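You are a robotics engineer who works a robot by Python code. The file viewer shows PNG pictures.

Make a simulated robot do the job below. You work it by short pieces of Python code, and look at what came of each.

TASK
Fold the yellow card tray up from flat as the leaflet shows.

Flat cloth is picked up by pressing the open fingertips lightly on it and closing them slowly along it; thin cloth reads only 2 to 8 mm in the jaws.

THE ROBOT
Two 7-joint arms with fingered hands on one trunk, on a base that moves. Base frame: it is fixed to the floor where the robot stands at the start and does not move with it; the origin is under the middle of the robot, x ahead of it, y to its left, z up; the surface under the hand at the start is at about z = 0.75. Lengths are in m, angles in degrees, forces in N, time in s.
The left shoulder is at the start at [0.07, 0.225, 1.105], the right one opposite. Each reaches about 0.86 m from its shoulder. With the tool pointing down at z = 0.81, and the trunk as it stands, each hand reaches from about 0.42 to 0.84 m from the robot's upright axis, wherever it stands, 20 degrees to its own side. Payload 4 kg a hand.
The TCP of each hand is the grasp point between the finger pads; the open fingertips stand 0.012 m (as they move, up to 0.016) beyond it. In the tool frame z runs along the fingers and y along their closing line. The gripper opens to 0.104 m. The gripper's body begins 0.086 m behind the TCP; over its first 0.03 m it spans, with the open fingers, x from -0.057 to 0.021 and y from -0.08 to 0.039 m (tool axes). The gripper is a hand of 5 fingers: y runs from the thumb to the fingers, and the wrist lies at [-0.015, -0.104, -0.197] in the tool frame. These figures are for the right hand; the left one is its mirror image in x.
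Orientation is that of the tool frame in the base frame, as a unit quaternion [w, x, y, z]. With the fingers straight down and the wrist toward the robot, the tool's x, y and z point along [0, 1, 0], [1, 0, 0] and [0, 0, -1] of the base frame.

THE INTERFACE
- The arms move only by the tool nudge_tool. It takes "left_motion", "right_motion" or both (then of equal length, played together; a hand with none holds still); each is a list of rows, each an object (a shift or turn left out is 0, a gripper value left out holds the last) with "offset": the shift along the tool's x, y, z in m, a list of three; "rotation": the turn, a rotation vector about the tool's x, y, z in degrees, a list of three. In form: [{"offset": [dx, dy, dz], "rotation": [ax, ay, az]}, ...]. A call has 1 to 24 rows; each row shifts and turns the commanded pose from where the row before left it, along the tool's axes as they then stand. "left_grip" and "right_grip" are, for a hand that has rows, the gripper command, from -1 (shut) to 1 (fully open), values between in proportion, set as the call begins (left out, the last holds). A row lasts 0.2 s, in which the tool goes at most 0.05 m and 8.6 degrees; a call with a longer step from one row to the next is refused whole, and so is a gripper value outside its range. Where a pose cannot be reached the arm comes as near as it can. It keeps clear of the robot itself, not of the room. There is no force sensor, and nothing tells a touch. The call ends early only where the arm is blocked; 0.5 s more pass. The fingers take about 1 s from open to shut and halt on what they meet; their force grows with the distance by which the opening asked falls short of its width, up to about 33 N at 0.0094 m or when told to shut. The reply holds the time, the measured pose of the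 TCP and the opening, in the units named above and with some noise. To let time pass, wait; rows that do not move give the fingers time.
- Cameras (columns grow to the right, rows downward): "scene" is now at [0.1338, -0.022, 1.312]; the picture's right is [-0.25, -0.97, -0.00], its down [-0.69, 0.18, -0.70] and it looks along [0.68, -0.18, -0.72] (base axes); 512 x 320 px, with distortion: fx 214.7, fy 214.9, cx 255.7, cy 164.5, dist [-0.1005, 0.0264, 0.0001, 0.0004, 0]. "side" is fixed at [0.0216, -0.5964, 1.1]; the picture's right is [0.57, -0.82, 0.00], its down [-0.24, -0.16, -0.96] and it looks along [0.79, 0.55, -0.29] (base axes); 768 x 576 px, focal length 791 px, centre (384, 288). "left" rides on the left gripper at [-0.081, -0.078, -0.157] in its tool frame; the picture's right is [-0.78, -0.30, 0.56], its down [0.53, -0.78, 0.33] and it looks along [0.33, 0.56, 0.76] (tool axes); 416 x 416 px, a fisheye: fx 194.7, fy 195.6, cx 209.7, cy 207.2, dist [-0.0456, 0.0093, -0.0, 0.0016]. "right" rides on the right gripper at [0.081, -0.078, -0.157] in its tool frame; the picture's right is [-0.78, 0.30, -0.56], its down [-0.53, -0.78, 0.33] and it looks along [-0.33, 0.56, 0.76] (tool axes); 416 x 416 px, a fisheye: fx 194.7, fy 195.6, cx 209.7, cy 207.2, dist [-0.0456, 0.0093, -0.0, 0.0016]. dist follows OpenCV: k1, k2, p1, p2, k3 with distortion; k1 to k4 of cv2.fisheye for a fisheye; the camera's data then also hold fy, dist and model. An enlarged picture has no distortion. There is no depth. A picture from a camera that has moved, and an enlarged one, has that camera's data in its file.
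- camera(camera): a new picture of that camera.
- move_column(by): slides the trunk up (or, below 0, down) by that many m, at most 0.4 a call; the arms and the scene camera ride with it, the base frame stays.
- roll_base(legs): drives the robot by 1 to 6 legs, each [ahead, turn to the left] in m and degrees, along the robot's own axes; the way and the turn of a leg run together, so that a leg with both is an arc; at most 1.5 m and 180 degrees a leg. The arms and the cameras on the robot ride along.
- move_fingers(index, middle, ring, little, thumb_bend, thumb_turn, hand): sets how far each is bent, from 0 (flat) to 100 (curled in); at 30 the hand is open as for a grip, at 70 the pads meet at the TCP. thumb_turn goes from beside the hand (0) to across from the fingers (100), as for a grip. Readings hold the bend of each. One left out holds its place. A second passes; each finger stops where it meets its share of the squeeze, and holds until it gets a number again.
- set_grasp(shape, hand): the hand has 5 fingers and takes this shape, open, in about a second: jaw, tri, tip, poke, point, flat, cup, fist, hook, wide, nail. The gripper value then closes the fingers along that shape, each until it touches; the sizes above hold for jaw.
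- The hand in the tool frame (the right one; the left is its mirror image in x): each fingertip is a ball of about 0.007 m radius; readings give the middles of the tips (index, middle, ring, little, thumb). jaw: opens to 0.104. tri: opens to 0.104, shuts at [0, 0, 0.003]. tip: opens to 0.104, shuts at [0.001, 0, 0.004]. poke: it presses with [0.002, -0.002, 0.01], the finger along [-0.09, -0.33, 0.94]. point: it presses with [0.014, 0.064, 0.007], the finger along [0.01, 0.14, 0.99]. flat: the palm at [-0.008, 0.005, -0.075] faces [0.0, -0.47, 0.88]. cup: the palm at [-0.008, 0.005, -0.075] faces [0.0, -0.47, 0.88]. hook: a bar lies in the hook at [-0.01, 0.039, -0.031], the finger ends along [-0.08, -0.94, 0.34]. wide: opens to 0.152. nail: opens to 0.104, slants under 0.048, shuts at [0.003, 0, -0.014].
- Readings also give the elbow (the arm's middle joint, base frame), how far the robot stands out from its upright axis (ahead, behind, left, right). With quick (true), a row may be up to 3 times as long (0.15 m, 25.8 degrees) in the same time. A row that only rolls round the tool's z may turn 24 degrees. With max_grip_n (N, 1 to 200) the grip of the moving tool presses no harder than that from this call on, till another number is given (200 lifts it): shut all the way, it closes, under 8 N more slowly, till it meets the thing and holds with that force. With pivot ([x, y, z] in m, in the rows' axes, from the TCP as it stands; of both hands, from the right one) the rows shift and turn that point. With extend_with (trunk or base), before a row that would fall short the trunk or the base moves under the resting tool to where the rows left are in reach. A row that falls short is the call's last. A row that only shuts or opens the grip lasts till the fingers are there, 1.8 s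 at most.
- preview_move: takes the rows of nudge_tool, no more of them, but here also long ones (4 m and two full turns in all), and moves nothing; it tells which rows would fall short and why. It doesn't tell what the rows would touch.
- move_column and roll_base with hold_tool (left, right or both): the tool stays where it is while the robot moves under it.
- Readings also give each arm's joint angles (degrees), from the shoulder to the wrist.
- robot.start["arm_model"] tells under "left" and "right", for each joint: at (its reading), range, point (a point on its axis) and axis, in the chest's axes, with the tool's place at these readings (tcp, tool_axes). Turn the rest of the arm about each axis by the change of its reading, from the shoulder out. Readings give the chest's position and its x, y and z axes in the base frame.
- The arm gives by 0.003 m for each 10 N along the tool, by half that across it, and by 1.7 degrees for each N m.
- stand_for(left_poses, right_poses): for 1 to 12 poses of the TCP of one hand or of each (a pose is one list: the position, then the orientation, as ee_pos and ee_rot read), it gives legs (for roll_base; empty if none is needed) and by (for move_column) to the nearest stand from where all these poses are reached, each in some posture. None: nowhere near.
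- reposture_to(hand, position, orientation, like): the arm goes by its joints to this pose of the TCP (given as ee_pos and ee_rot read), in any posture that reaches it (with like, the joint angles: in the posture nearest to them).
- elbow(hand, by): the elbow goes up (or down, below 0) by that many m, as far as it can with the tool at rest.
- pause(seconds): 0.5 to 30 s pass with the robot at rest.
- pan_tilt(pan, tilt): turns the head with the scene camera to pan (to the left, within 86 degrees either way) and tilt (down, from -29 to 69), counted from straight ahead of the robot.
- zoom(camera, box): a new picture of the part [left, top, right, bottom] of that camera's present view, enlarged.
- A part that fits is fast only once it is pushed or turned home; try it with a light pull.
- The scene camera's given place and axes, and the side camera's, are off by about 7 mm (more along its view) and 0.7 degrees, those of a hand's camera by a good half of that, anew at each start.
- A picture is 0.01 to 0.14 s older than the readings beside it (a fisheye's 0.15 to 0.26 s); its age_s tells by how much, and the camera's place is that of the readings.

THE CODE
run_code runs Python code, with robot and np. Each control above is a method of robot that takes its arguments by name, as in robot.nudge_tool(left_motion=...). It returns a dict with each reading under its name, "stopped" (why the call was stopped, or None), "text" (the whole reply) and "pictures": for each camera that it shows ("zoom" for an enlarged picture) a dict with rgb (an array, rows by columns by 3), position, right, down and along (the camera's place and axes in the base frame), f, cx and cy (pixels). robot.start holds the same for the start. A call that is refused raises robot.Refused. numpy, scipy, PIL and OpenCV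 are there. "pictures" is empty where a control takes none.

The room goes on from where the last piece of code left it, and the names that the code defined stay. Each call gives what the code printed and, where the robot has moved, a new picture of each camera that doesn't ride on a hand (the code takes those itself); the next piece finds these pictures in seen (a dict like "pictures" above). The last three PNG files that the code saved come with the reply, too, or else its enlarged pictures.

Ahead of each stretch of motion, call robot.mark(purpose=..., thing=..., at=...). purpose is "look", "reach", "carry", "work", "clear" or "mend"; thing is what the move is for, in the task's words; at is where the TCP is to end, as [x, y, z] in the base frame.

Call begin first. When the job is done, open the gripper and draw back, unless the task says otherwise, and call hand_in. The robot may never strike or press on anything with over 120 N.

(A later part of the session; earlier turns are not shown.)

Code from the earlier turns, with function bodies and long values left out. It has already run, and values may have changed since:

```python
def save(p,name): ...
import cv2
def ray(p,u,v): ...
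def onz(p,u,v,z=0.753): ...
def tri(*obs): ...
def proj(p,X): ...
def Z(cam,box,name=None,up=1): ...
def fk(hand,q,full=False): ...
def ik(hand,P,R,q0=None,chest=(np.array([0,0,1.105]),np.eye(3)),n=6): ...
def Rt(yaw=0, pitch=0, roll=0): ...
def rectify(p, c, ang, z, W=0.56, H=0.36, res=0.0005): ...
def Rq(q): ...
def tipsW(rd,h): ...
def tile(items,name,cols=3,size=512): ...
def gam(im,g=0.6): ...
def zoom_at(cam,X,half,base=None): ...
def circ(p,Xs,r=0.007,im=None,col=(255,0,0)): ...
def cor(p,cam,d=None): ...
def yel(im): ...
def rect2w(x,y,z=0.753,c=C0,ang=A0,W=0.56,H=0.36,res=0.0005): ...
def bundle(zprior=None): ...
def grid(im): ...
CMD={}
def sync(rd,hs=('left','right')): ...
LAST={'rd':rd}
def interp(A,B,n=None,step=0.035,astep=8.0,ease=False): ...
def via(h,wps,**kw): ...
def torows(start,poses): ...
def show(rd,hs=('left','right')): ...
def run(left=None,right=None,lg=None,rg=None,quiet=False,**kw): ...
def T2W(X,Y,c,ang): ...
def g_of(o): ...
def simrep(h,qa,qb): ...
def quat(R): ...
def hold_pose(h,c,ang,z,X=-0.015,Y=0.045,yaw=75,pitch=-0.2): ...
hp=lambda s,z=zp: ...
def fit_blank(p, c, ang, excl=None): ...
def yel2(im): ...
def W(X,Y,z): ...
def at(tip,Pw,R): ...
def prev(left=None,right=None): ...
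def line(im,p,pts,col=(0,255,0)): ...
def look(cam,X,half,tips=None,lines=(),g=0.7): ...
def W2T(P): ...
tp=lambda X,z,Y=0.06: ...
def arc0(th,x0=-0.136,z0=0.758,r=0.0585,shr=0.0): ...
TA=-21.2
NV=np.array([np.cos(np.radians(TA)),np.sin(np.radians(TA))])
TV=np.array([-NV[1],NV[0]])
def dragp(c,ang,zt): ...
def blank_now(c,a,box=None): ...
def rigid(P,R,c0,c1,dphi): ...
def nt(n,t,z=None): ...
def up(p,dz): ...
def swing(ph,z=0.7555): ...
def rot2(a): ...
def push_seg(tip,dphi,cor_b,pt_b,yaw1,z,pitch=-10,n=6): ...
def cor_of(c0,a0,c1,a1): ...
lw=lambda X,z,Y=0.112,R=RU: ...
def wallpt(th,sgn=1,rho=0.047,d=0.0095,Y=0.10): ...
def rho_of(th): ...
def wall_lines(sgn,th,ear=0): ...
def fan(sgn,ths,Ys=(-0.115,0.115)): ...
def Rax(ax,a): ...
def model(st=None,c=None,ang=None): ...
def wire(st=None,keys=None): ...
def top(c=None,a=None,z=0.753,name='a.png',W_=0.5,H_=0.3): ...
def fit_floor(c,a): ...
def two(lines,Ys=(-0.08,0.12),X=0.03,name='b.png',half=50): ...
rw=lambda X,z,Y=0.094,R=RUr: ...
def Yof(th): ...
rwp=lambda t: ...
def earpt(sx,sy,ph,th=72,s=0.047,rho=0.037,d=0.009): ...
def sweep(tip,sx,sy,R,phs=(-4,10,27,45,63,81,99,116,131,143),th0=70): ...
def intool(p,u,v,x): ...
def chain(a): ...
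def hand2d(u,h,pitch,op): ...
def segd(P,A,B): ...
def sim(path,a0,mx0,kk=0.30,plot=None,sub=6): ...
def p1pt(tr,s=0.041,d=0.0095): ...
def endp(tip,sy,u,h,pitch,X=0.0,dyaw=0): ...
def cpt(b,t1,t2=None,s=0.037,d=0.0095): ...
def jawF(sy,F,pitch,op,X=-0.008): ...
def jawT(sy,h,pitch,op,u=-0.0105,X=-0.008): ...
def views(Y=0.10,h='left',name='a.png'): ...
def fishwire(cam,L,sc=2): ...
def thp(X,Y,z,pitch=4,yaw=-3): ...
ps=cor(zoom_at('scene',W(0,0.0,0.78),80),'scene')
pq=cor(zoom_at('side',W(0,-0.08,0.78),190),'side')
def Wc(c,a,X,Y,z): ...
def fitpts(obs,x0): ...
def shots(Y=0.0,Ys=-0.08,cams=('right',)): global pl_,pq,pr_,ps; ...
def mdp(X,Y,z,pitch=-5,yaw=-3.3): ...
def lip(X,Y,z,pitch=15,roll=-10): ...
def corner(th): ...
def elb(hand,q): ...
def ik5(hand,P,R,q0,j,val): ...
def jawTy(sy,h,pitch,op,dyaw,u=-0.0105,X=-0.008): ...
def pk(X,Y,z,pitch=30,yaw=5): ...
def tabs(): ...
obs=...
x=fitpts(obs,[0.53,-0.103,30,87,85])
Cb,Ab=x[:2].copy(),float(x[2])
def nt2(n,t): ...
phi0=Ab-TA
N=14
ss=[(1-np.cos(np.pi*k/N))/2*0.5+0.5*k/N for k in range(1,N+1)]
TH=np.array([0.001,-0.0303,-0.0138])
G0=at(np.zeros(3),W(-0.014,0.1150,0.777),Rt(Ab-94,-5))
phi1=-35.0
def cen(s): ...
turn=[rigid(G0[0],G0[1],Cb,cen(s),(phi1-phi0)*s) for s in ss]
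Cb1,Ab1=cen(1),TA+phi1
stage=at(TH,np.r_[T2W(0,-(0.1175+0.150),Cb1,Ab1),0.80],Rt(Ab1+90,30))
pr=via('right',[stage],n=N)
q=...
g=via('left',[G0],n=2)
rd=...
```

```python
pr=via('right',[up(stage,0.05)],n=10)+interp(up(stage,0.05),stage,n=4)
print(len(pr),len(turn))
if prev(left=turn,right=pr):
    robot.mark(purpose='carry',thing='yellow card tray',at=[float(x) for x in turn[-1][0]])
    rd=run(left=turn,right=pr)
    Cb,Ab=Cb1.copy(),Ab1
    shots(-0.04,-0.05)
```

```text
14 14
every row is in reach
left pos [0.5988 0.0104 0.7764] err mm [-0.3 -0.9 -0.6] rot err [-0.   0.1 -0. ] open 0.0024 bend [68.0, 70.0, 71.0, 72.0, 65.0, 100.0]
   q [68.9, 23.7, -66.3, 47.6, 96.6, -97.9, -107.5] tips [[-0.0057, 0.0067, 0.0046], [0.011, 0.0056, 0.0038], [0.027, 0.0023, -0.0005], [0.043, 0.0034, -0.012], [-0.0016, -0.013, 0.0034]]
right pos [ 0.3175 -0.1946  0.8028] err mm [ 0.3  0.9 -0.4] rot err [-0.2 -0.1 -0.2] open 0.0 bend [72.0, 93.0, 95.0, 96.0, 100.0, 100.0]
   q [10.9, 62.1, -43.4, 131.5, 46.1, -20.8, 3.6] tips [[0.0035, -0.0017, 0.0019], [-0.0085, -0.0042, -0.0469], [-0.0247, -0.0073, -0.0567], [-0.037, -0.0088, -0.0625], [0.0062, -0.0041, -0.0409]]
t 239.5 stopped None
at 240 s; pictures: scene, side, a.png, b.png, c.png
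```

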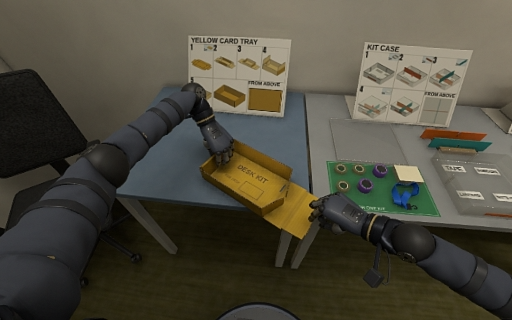

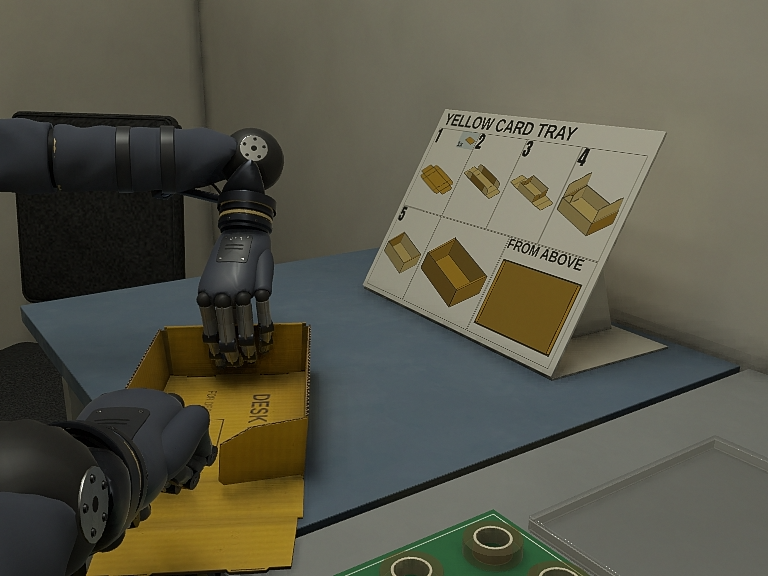

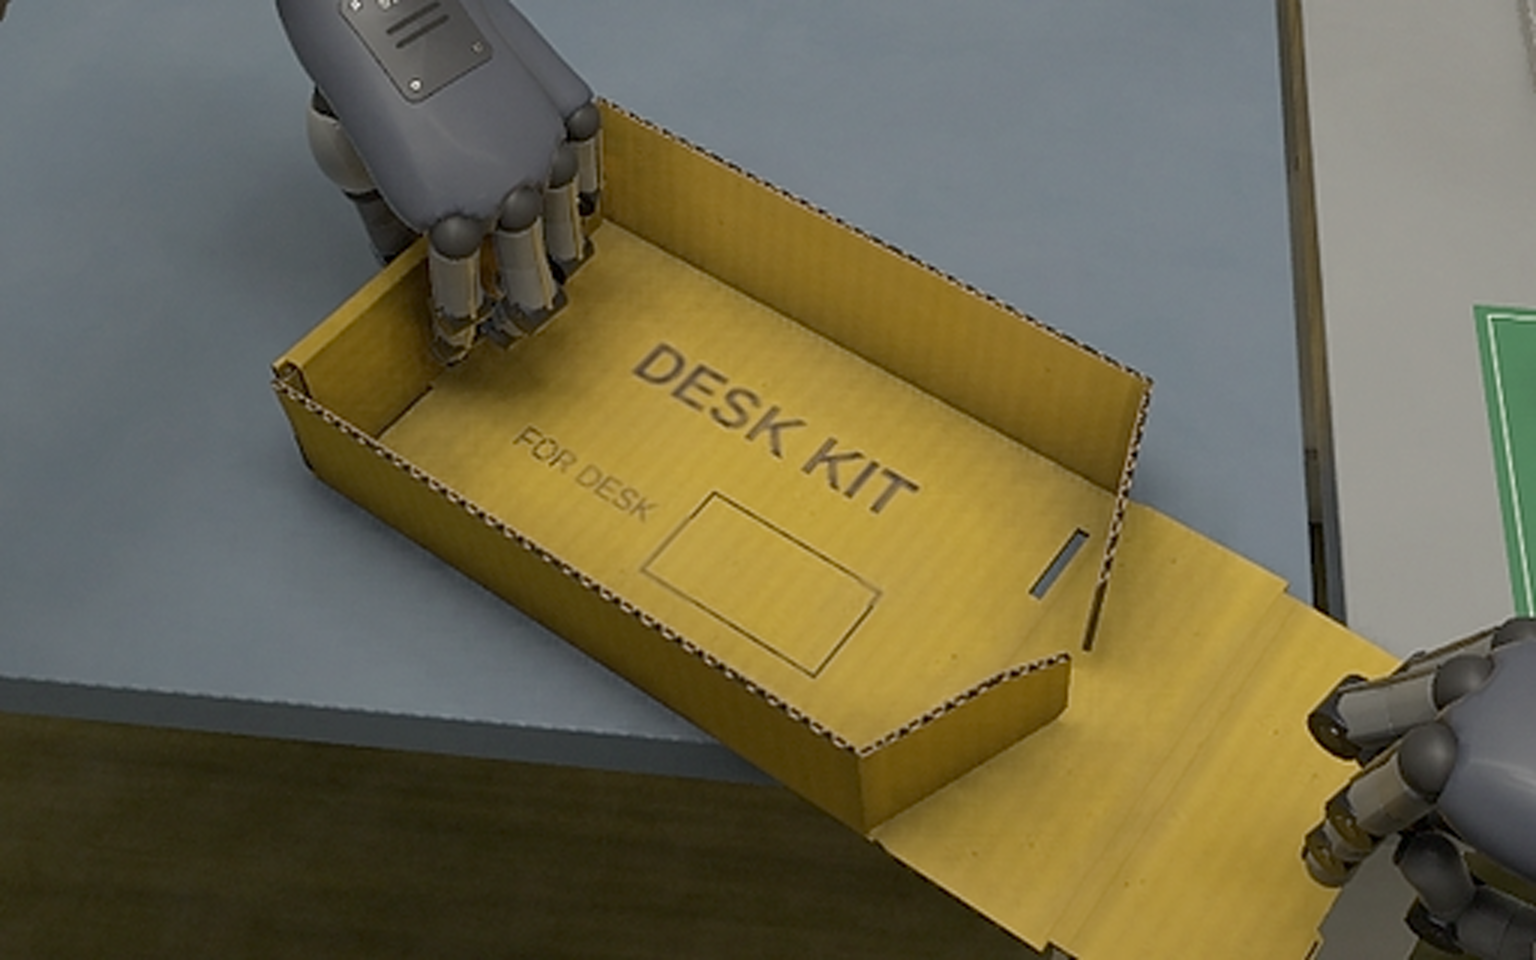

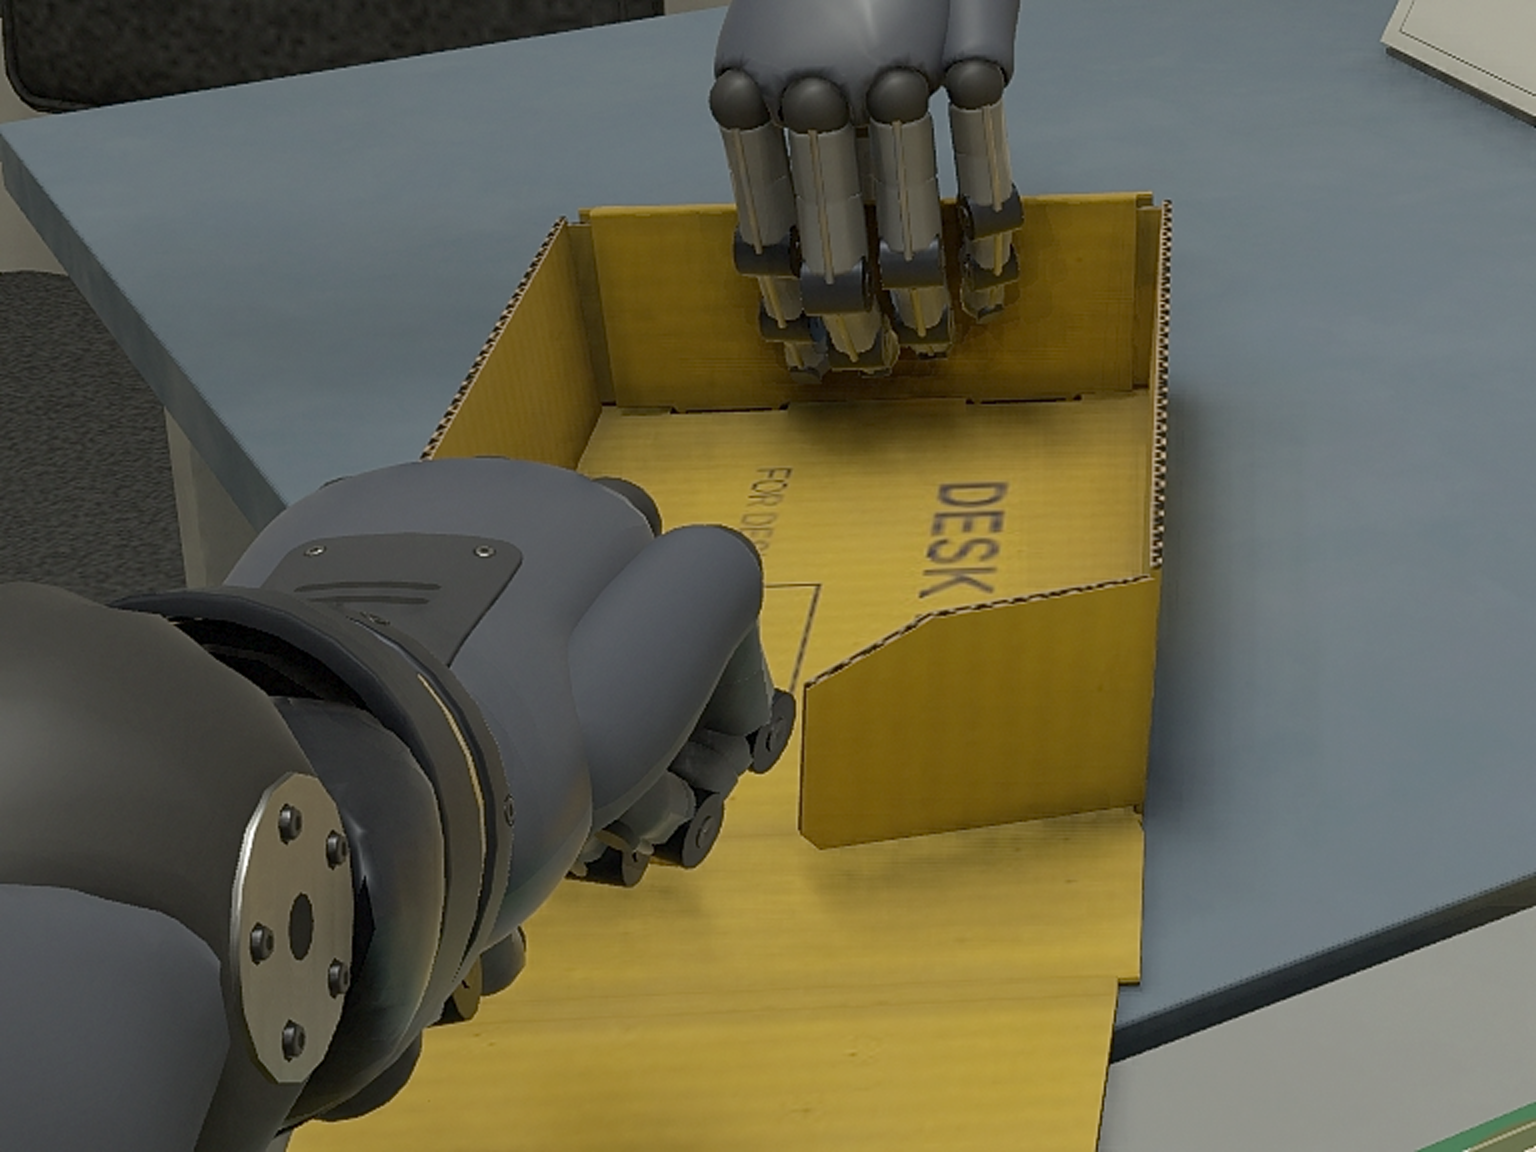

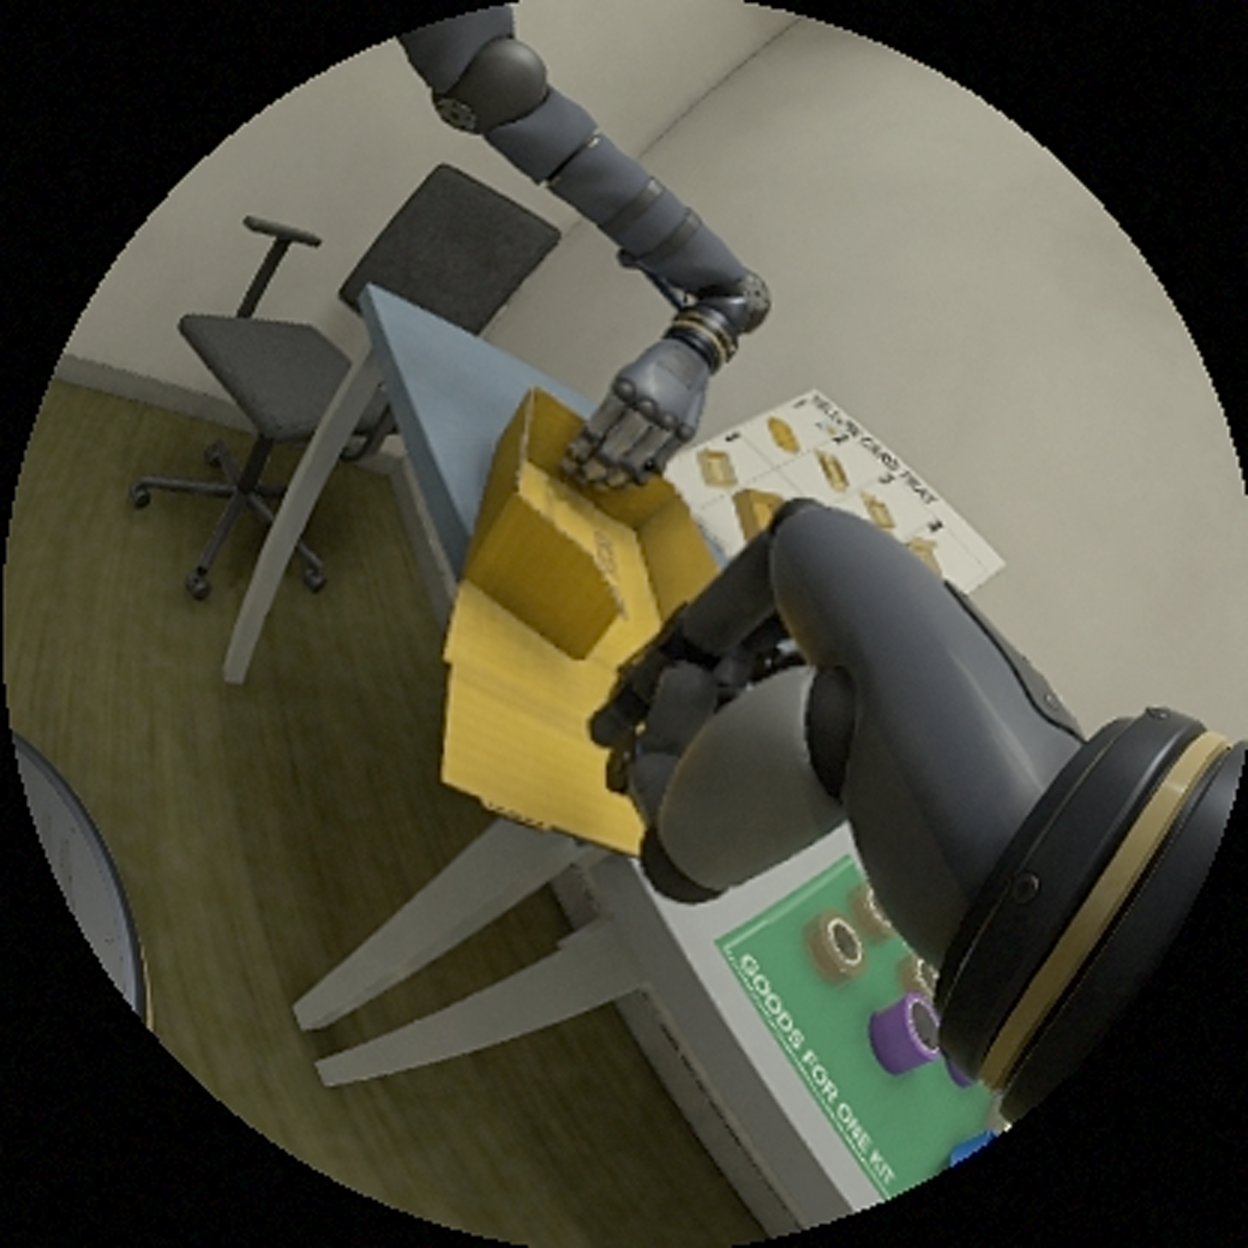

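```python
obs=[(ps,3,(1149,383),('w',1,-1)),(ps,3,(862,753),('w',-1,-1)),(ps,3,(276,385),('w',-1,1)),(ps,3,(598,99),('w',1,1)),(ps,3,(869,836),('p',-.078,-.116,.750)),(ps,3,(1288,585),('p',.0775,-.178,.753)),(ps,3,(1045,949),('p',-.0775,-.178,.753)),
     (ps,3,(1083,532),('p',.056,-.112,.753)),(ps,3,(1035,595),('p',.025,-.112,.753)),
     (pq,2,(1157,568),('w',1,-1)),(pq,2,(1167,202),('w',1,1)),(pq,2,(563,218),('w',-1,1)),(pq,2,(1141,980),('p',.0775,-.178,.753)),(pq,2,(1082,398),('p',.056,.110,.753)),(pq,2,(672,411),('p',-.056,.110,.753))]
x=fitpts(obs,[Cb[0],Cb[1],Ab,86,83])
Cb,Ab=x[:2].copy(),float(x[2]); print(Cb@NV,Cb@TV,Ab-TA)
a=look('side',W(-0.045,0.111,0.756),28,g=0.55); b=look('side',W(0.045,0.111,0.756),28,g=0.55)
tile([a,b],'a.png',2)
```

```text
[  0.5212  -0.0672 -50.7545  85.2452  84.1696] res mm [ 0.2 -0.6 -1.2 -0.6 -0.5 -0.6  0.2  0.8 -0.5  1.3  1.1 -0.5 -0.1 -0.1
  0.6  0.   0.4  0.   0.1 -0.7 -0.3  0.1  0.2 -0.   0.1 -1.4 -0.6  1.3
  0.4  1. ]
0.5101900654440527 0.12579497868758155 -29.55451978305147
at 240 s; pictures: a.png
```

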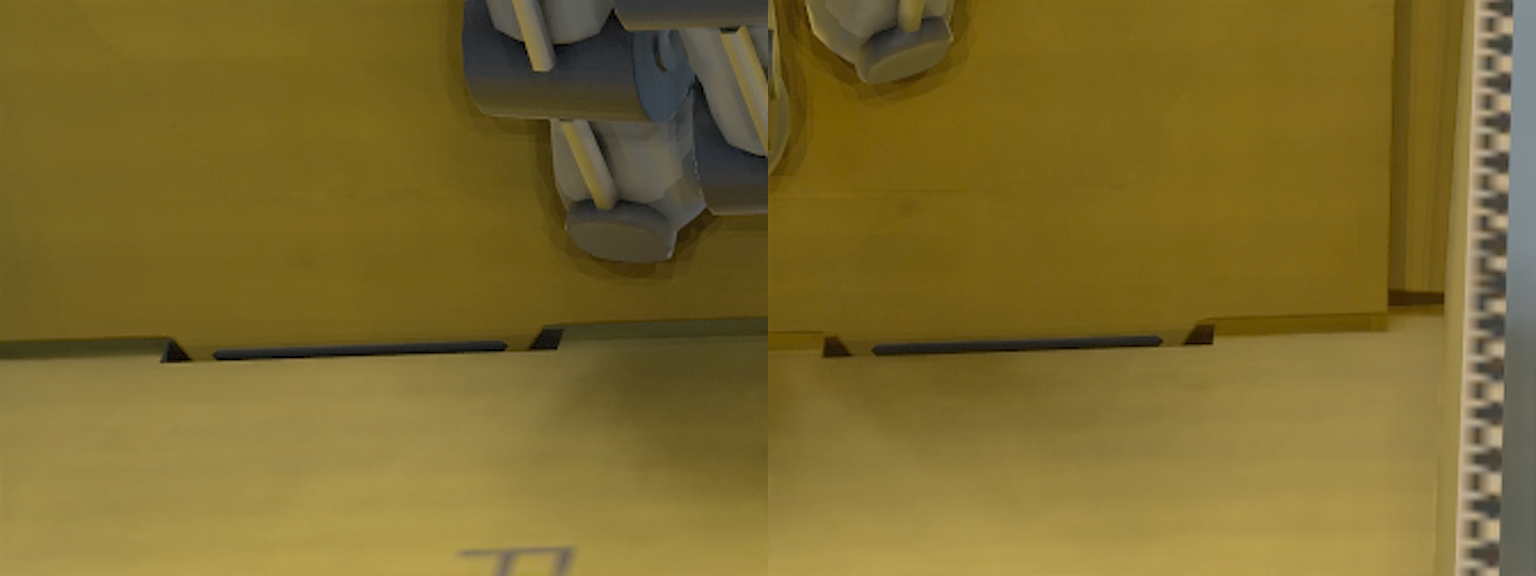

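```python
c0=CMD['left']; Cb1=nt2(0.498,0.126); d=-6.5
seq=[rigid(c0[0],c0[1],Cb,Cb+(Cb1-Cb)*s,d*s) for s in (0.5,1.0)]
Ab1=Ab+d
FT=np.array([0.003,0.0225,0.004])   # between the left index and middle tips at 0.031 opening
def lft(X,Y,z,pitch=-5,yaw=-90,c=None,a=None):
    c=Cb if c is None else c; a=Ab if a is None else a
    return at(FT,np.r_[T2W(X,Y,c,a),z],Rt(a+yaw,pitch))
ups=[lft(-0.008,0.093,0.790,-5,-96,Cb1,Ab1),lft(-0.008,0.094,0.815,-5,-93,Cb1,Ab1),lft(-0.008,0.100,0.830,-5,-90,Cb1,Ab1),lft(-0.008,0.1115,0.829,-5,-90,Cb1,Ab1)]
if prev(left=seq+ups):
    robot.mark(purpose='carry',thing='yellow card tray',at=[float(x) for x in seq[-1][0]])
    rd=run(left=seq)
    robot.mark(purpose='reach',thing='top of the finished inner wall',at=[float(x) for x in ups[-1][0]])
    rd=run(left=[seq[-1]]+ups,lg=g_of(0.031),max_grip_n=200)
    Cb,Ab=Cb1.copy(),Ab1
    shots(-0.02,-0.0)
```

```text
every row is in reach
left pos [0.5956 0.0073 0.7767] err mm [-0.6  0.7 -0.3] rot err [ 0.2  0.3 -0.2] open 0.0024 bend [68.0, 71.0, 71.0, 72.0, 65.0, 100.0]
   q [69.9, 21.2, -67.4, 44.7, 95.6, -100.8, -113.5] tips [[-0.0057, 0.0067, 0.0046], [0.011, 0.0056, 0.0038], [0.0271, 0.0015, 0.0002], [0.043, 0.0034, -0.012], [-0.0016, -0.013, 0.0034]]
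t 240.5 stopped None
left pos [0.6175 0.0174 0.8342] err mm [ 1.2 -1.5 -0.7] rot err [ 0.1  0.3 -0.2] open 0.0305 bend [58.0, 58.0, 58.0, 58.0, 58.0, 100.0]
   q [74.8, 24.4, -65.9, 46.0, 98.9, -102.2, -104.1] tips [[-0.0062, 0.022, 0.0046], [0.0111, 0.0222, 0.0043], [0.0269, 0.0232, -0.0004], [0.0417, 0.0249, -0.0119], [-0.0001, -0.0241, 0.0023]]
t 242.8 stopped None
at 243 s; pictures: scene, side, a.png, b.png, c.png
```

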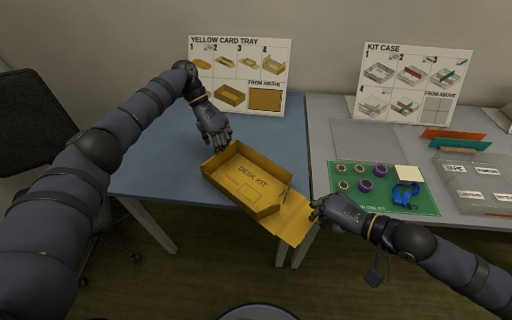

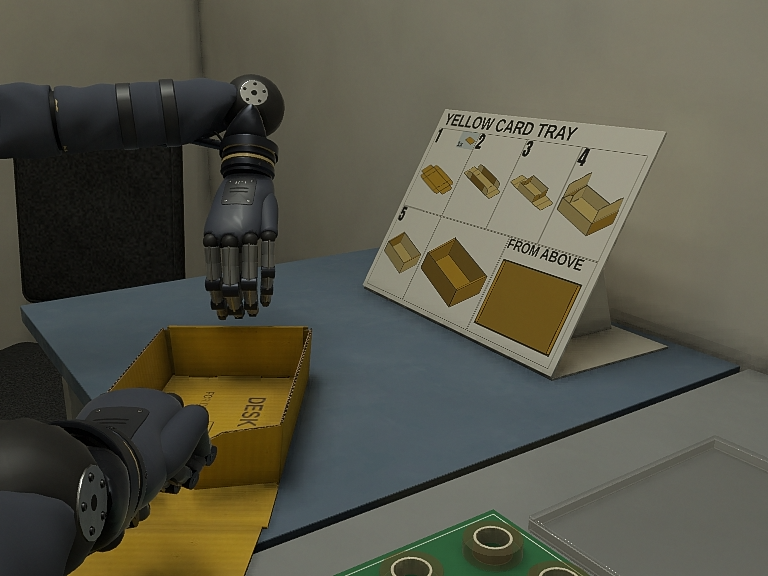

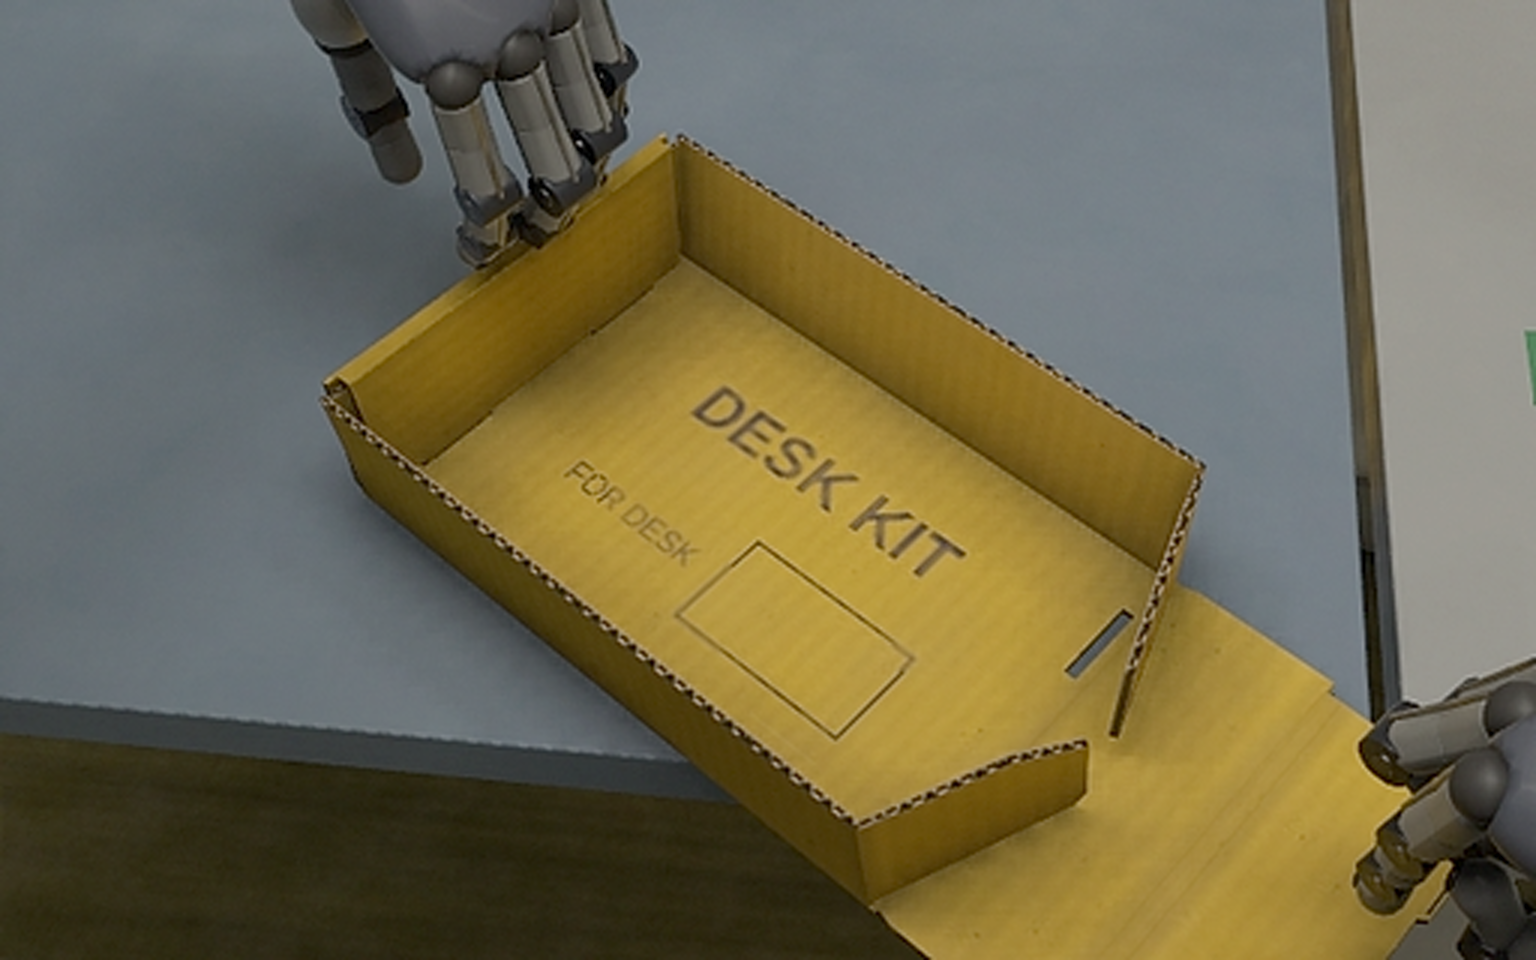

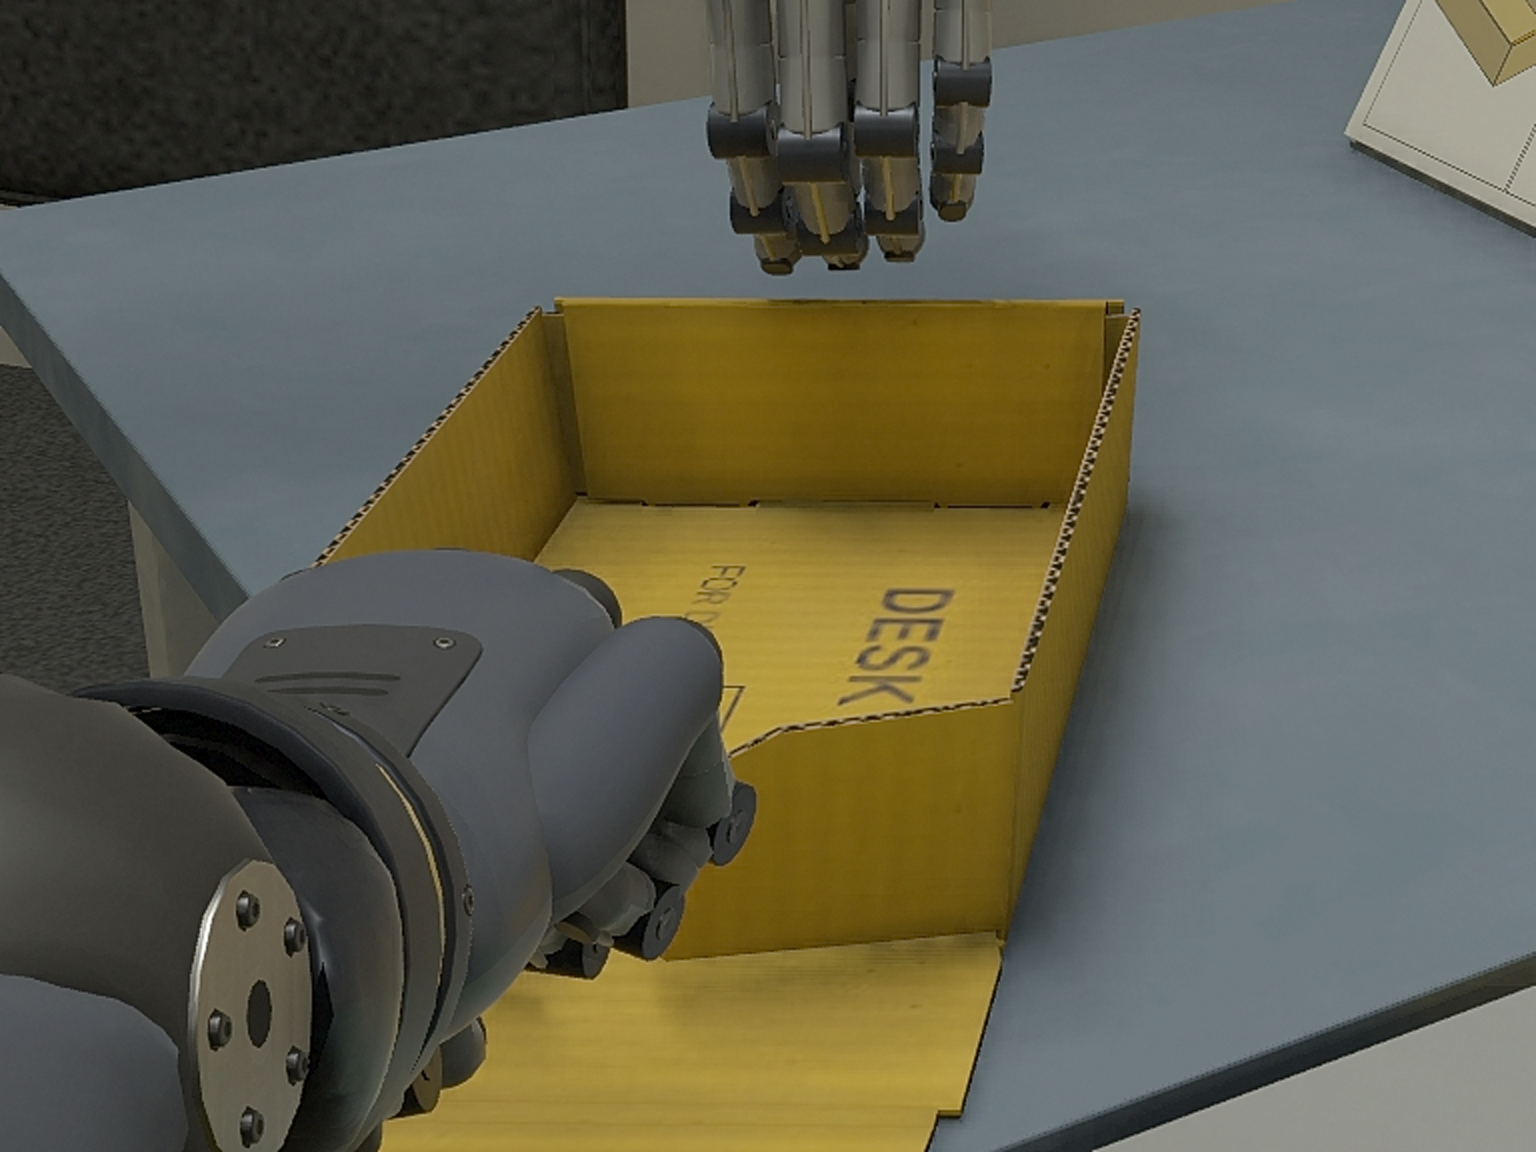

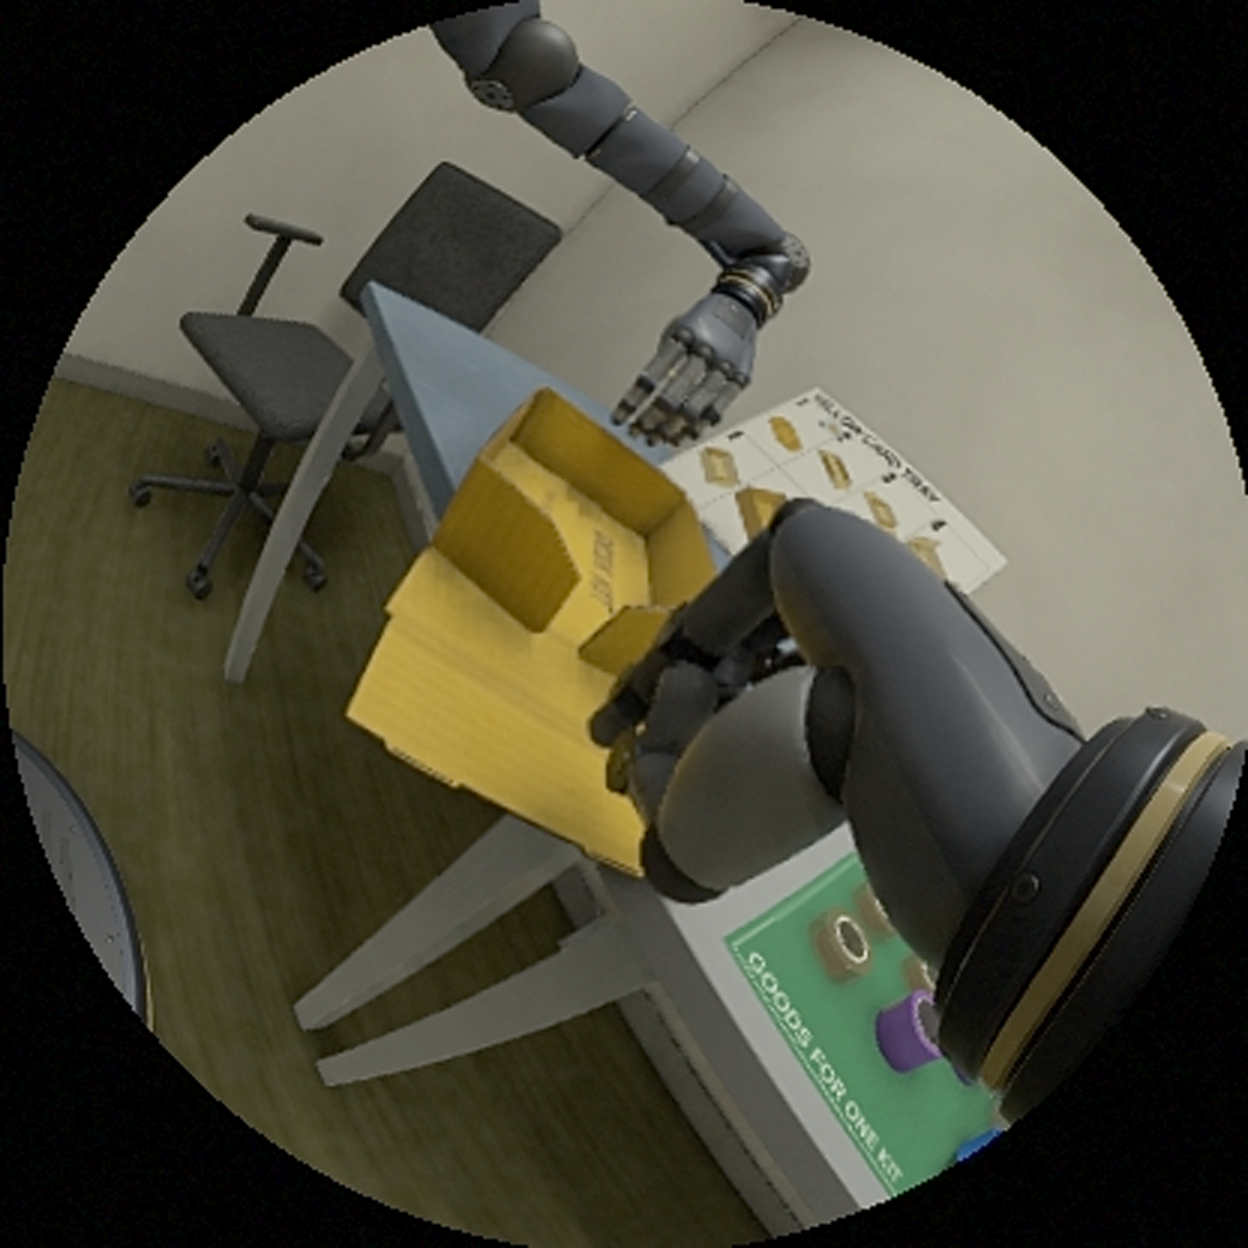

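```python
obs=[(ps,3,(1202,467),('w',1,-1)),(ps,3,(858,823),('w',-1,-1)),(ps,3,(324,400),('w',-1,1)),(ps,3,(679,138),('w',1,1)),(ps,3,(871,908),('p',-.078,-.116,.750)),(ps,3,(1333,686),('p',.0775,-.178,.753)),
     (ps,3,(1127,613),('p',.056,-.112,.753)),(ps,3,(1071,673),('p',.025,-.112,.753)),(ps,3,(682,254),('p',.075,.112,.753)),
     (pq,2,(1017,692),('w',1,-1)),(pq,2,(1136,311),('w',1,1)),(pq,2,(538,310),('w',-1,1)),(pq,2,(962,1111),('p',.0775,-.178,.753)),(pq,2,(1048,507),('p',.056,.110,.753)),(pq,2,(641,506),('p',-.056,.110,.753))]
x=fitpts(obs,[Cb[0],Cb[1],Ab,86,83])
Cb,Ab=x[:2].copy(),float(x[2]); print(Cb@NV,Cb@TV,Ab-TA)
print(W2T(tipsW(LAST['rd'],'left')).round(4))
print('strip',[W2T(onz(ps,u/3,v/3,0.814)).round(4) for u,v in ((343,380),(331,377),(664,146),(660,137))])
seq=[lft(-0.008,0.1125,z) for z in (0.823,0.817,0.811,0.806)]
if prev(left=seq):
    robot.mark(purpose='work',thing='top of the finished inner wall',at=[float(x) for x in seq[-1][0]])
    rd=run(left=seq); print(W2T(tipsW(rd,'left')).round(4))
    a=look('side',W(-0.045,0.111,0.756),28,g=0.55); b=look('side',W(0.0,0.111,0.79),70,g=0.55); c=look('scene',W(-0.03,0.111,0.80),22,g=0.6); d=look('left',W(-0.03,0.113,0.80),50,g=0.6)
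    tile([a,b,cv2.resize(c,(768,480)),cv2.resize(d,(576,576))],'a.png',2)
```

```text
[  0.5118  -0.0631 -56.3102  85.2736  84.5333] res mm [-0.3 -0.5 -0.8 -0.3 -0.4 -0.1 -0.3  0.  -0.5  1.1  1.  -0.6  0.5  0.1
  0.   0.4  0.7  2.3  0.4 -1.2 -0.2 -0.   0.4 -0.8  0.3 -1.1 -0.3  0.9
  0.8  0.3]
0.49997227328553673 0.12629517433327442 -35.11015368456211
[[-0.015   0.1112  0.8278]
 [ 0.0023  0.1106  0.828 ]
 [ 0.0181  0.1089  0.8325]
 [ 0.0329  0.1059  0.8438]
 [-0.0079  0.1568  0.8339]]
strip [array([[-0.0742,  0.1125,  0.814 ]]), array([[-0.076 ,  0.1165,  0.814 ]]), array([[0.0719, 0.1119, 0.814 ]]), array([[0.0743, 0.1163, 0.814 ]])]
every row is in reach
left pos [0.6157 0.019  0.8234] err mm [-2.  -1.7 11.5] rot err [-0.6  0.4 -0.2] open 0.031 bend [63.0, 61.0, 58.0, 58.0, 58.0, 100.0]
   q [73.5, 24.3, -65.4, 45.1, 98.6, -100.9, -105.0] tips [[-0.0067, 0.0176, 0.0021], [0.0109, 0.0209, 0.0036], [0.0269, 0.0232, -0.0004], [0.0417, 0.0249, -0.0119], [-0.0001, -0.0241, 0.0023]]
t 244.1 stopped None
[[-0.0174  0.1146  0.8199]
 [ 0.0002  0.1113  0.8183]
 [ 0.0162  0.1087  0.8222]
 [ 0.0309  0.1061  0.8336]
 [-0.0107  0.1562  0.8229]]
at 244 s; pictures: scene, side, a.png
```

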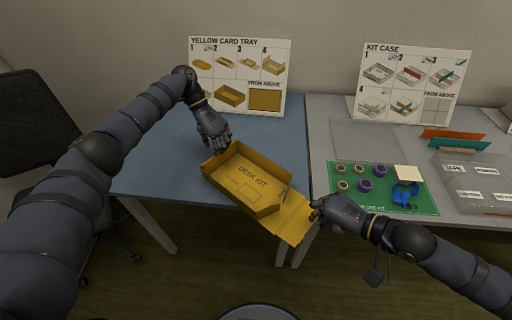

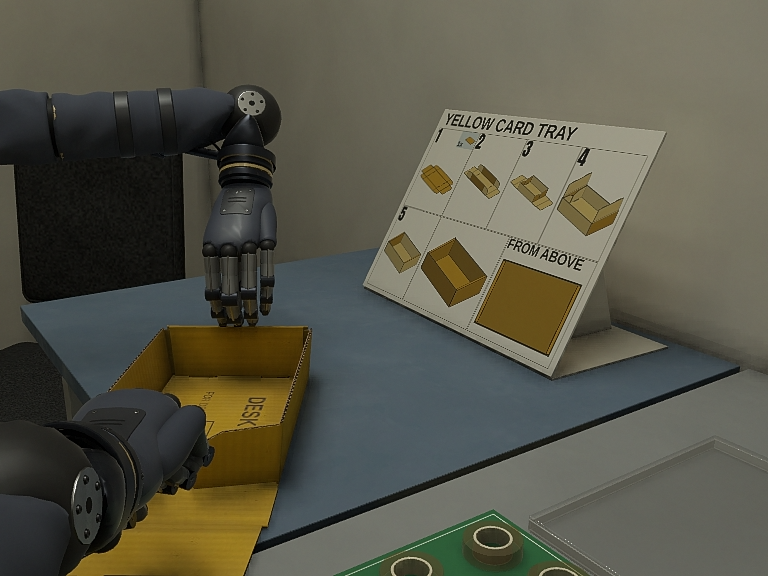

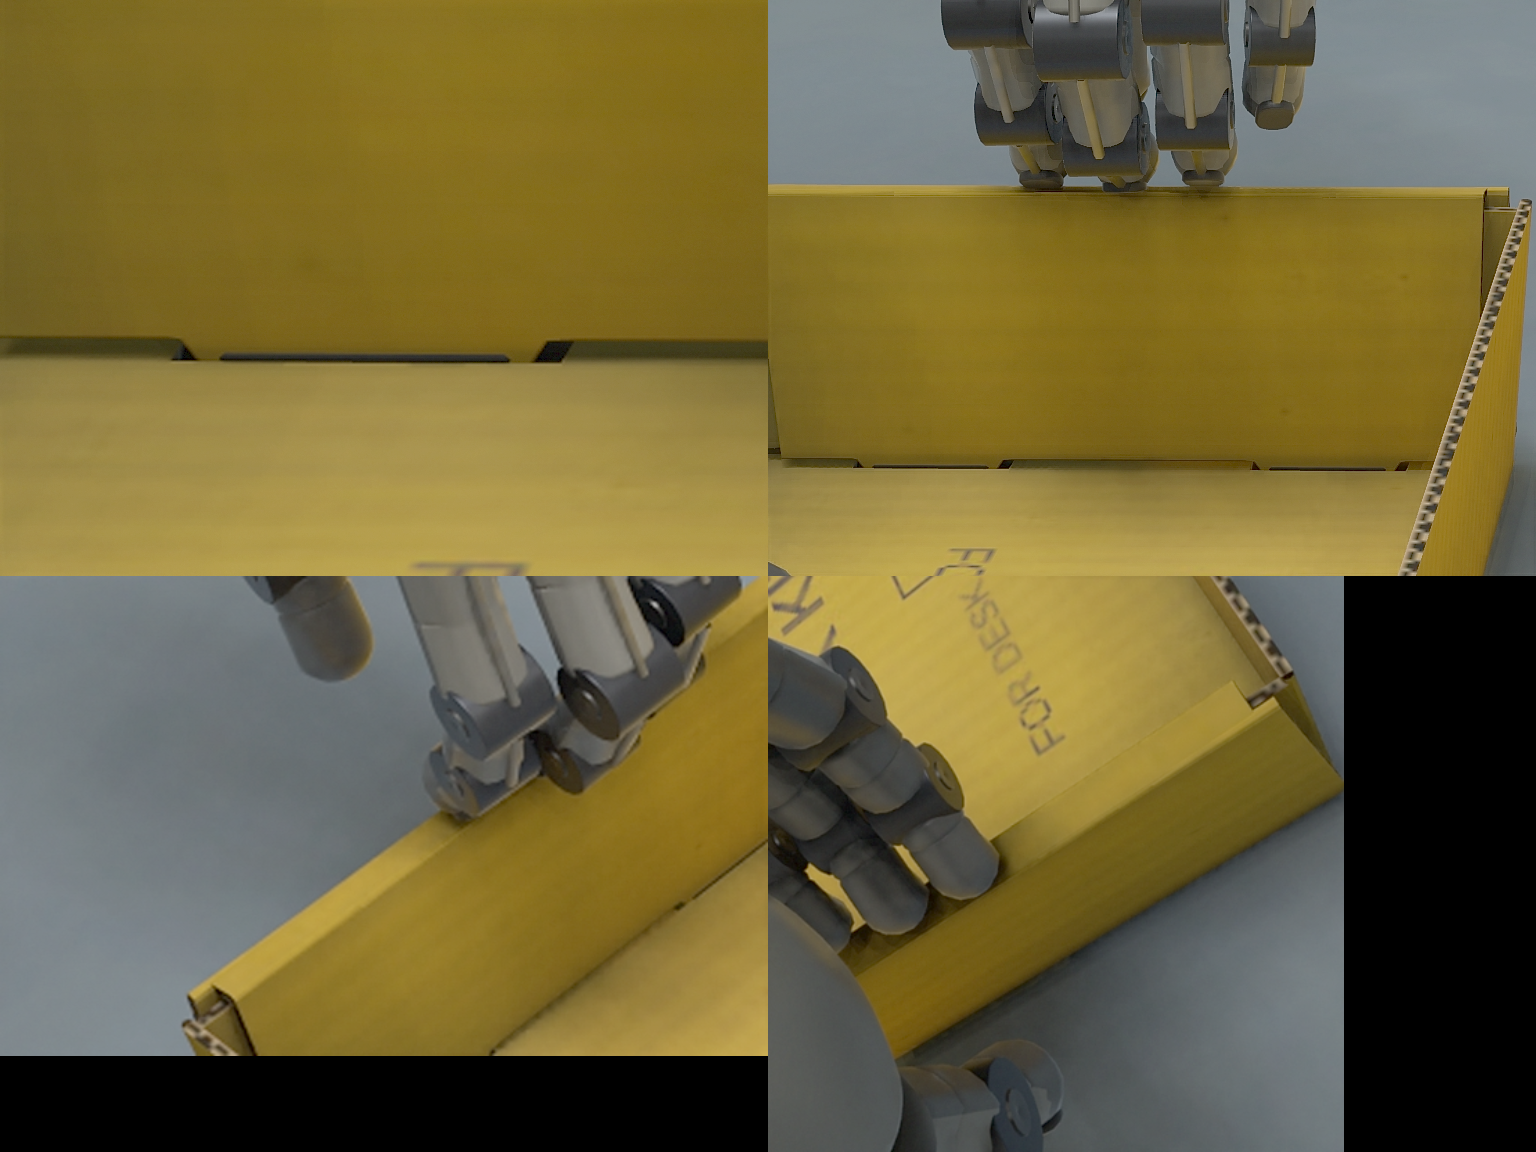

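```python
a0=a.copy()
seq=[lft(-0.008,0.1115,z) for z in (0.803,0.8005)]
robot.mark(purpose='work',thing='top of the finished inner wall',at=[float(x) for x in seq[-1][0]])
rd=run(left=seq); print(W2T(tipsW(rd,'left')).round(4))
a=look('side',W(-0.045,0.111,0.756),28,g=0.55); b=look('side',W(0.0,0.111,0.79),70,g=0.55); c=look('scene',W(-0.06,0.111,0.805),12,g=0.6)
tile([a,b,a0,cv2.resize(c,(768,480))],'a.png',2)
```

```text
left pos [0.6145 0.0192 0.8242] err mm [-2.3 -1.  17.8] rot err [-0.8  0.5 -0.2] open 0.0292 bend [62.0, 60.0, 58.0, 58.0, 58.0, 100.0]
   q [73.4, 24.2, -65.1, 45.0, 98.6, -101.0, -105.0] tips [[-0.0059, 0.0178, 0.0028], [0.0109, 0.0208, 0.0044], [0.0269, 0.0232, -0.0004], [0.0417, 0.0249, -0.0119], [-0.0001, -0.0241, 0.0023]]
t 245.3 stopped None
[[-0.0174  0.1135  0.8201]
 [-0.0006  0.1106  0.8184]
 [ 0.0153  0.1078  0.8231]
 [ 0.0301  0.1052  0.8346]
 [-0.0115  0.1553  0.8236]]
at 245 s; pictures: scene, side, a.png
```

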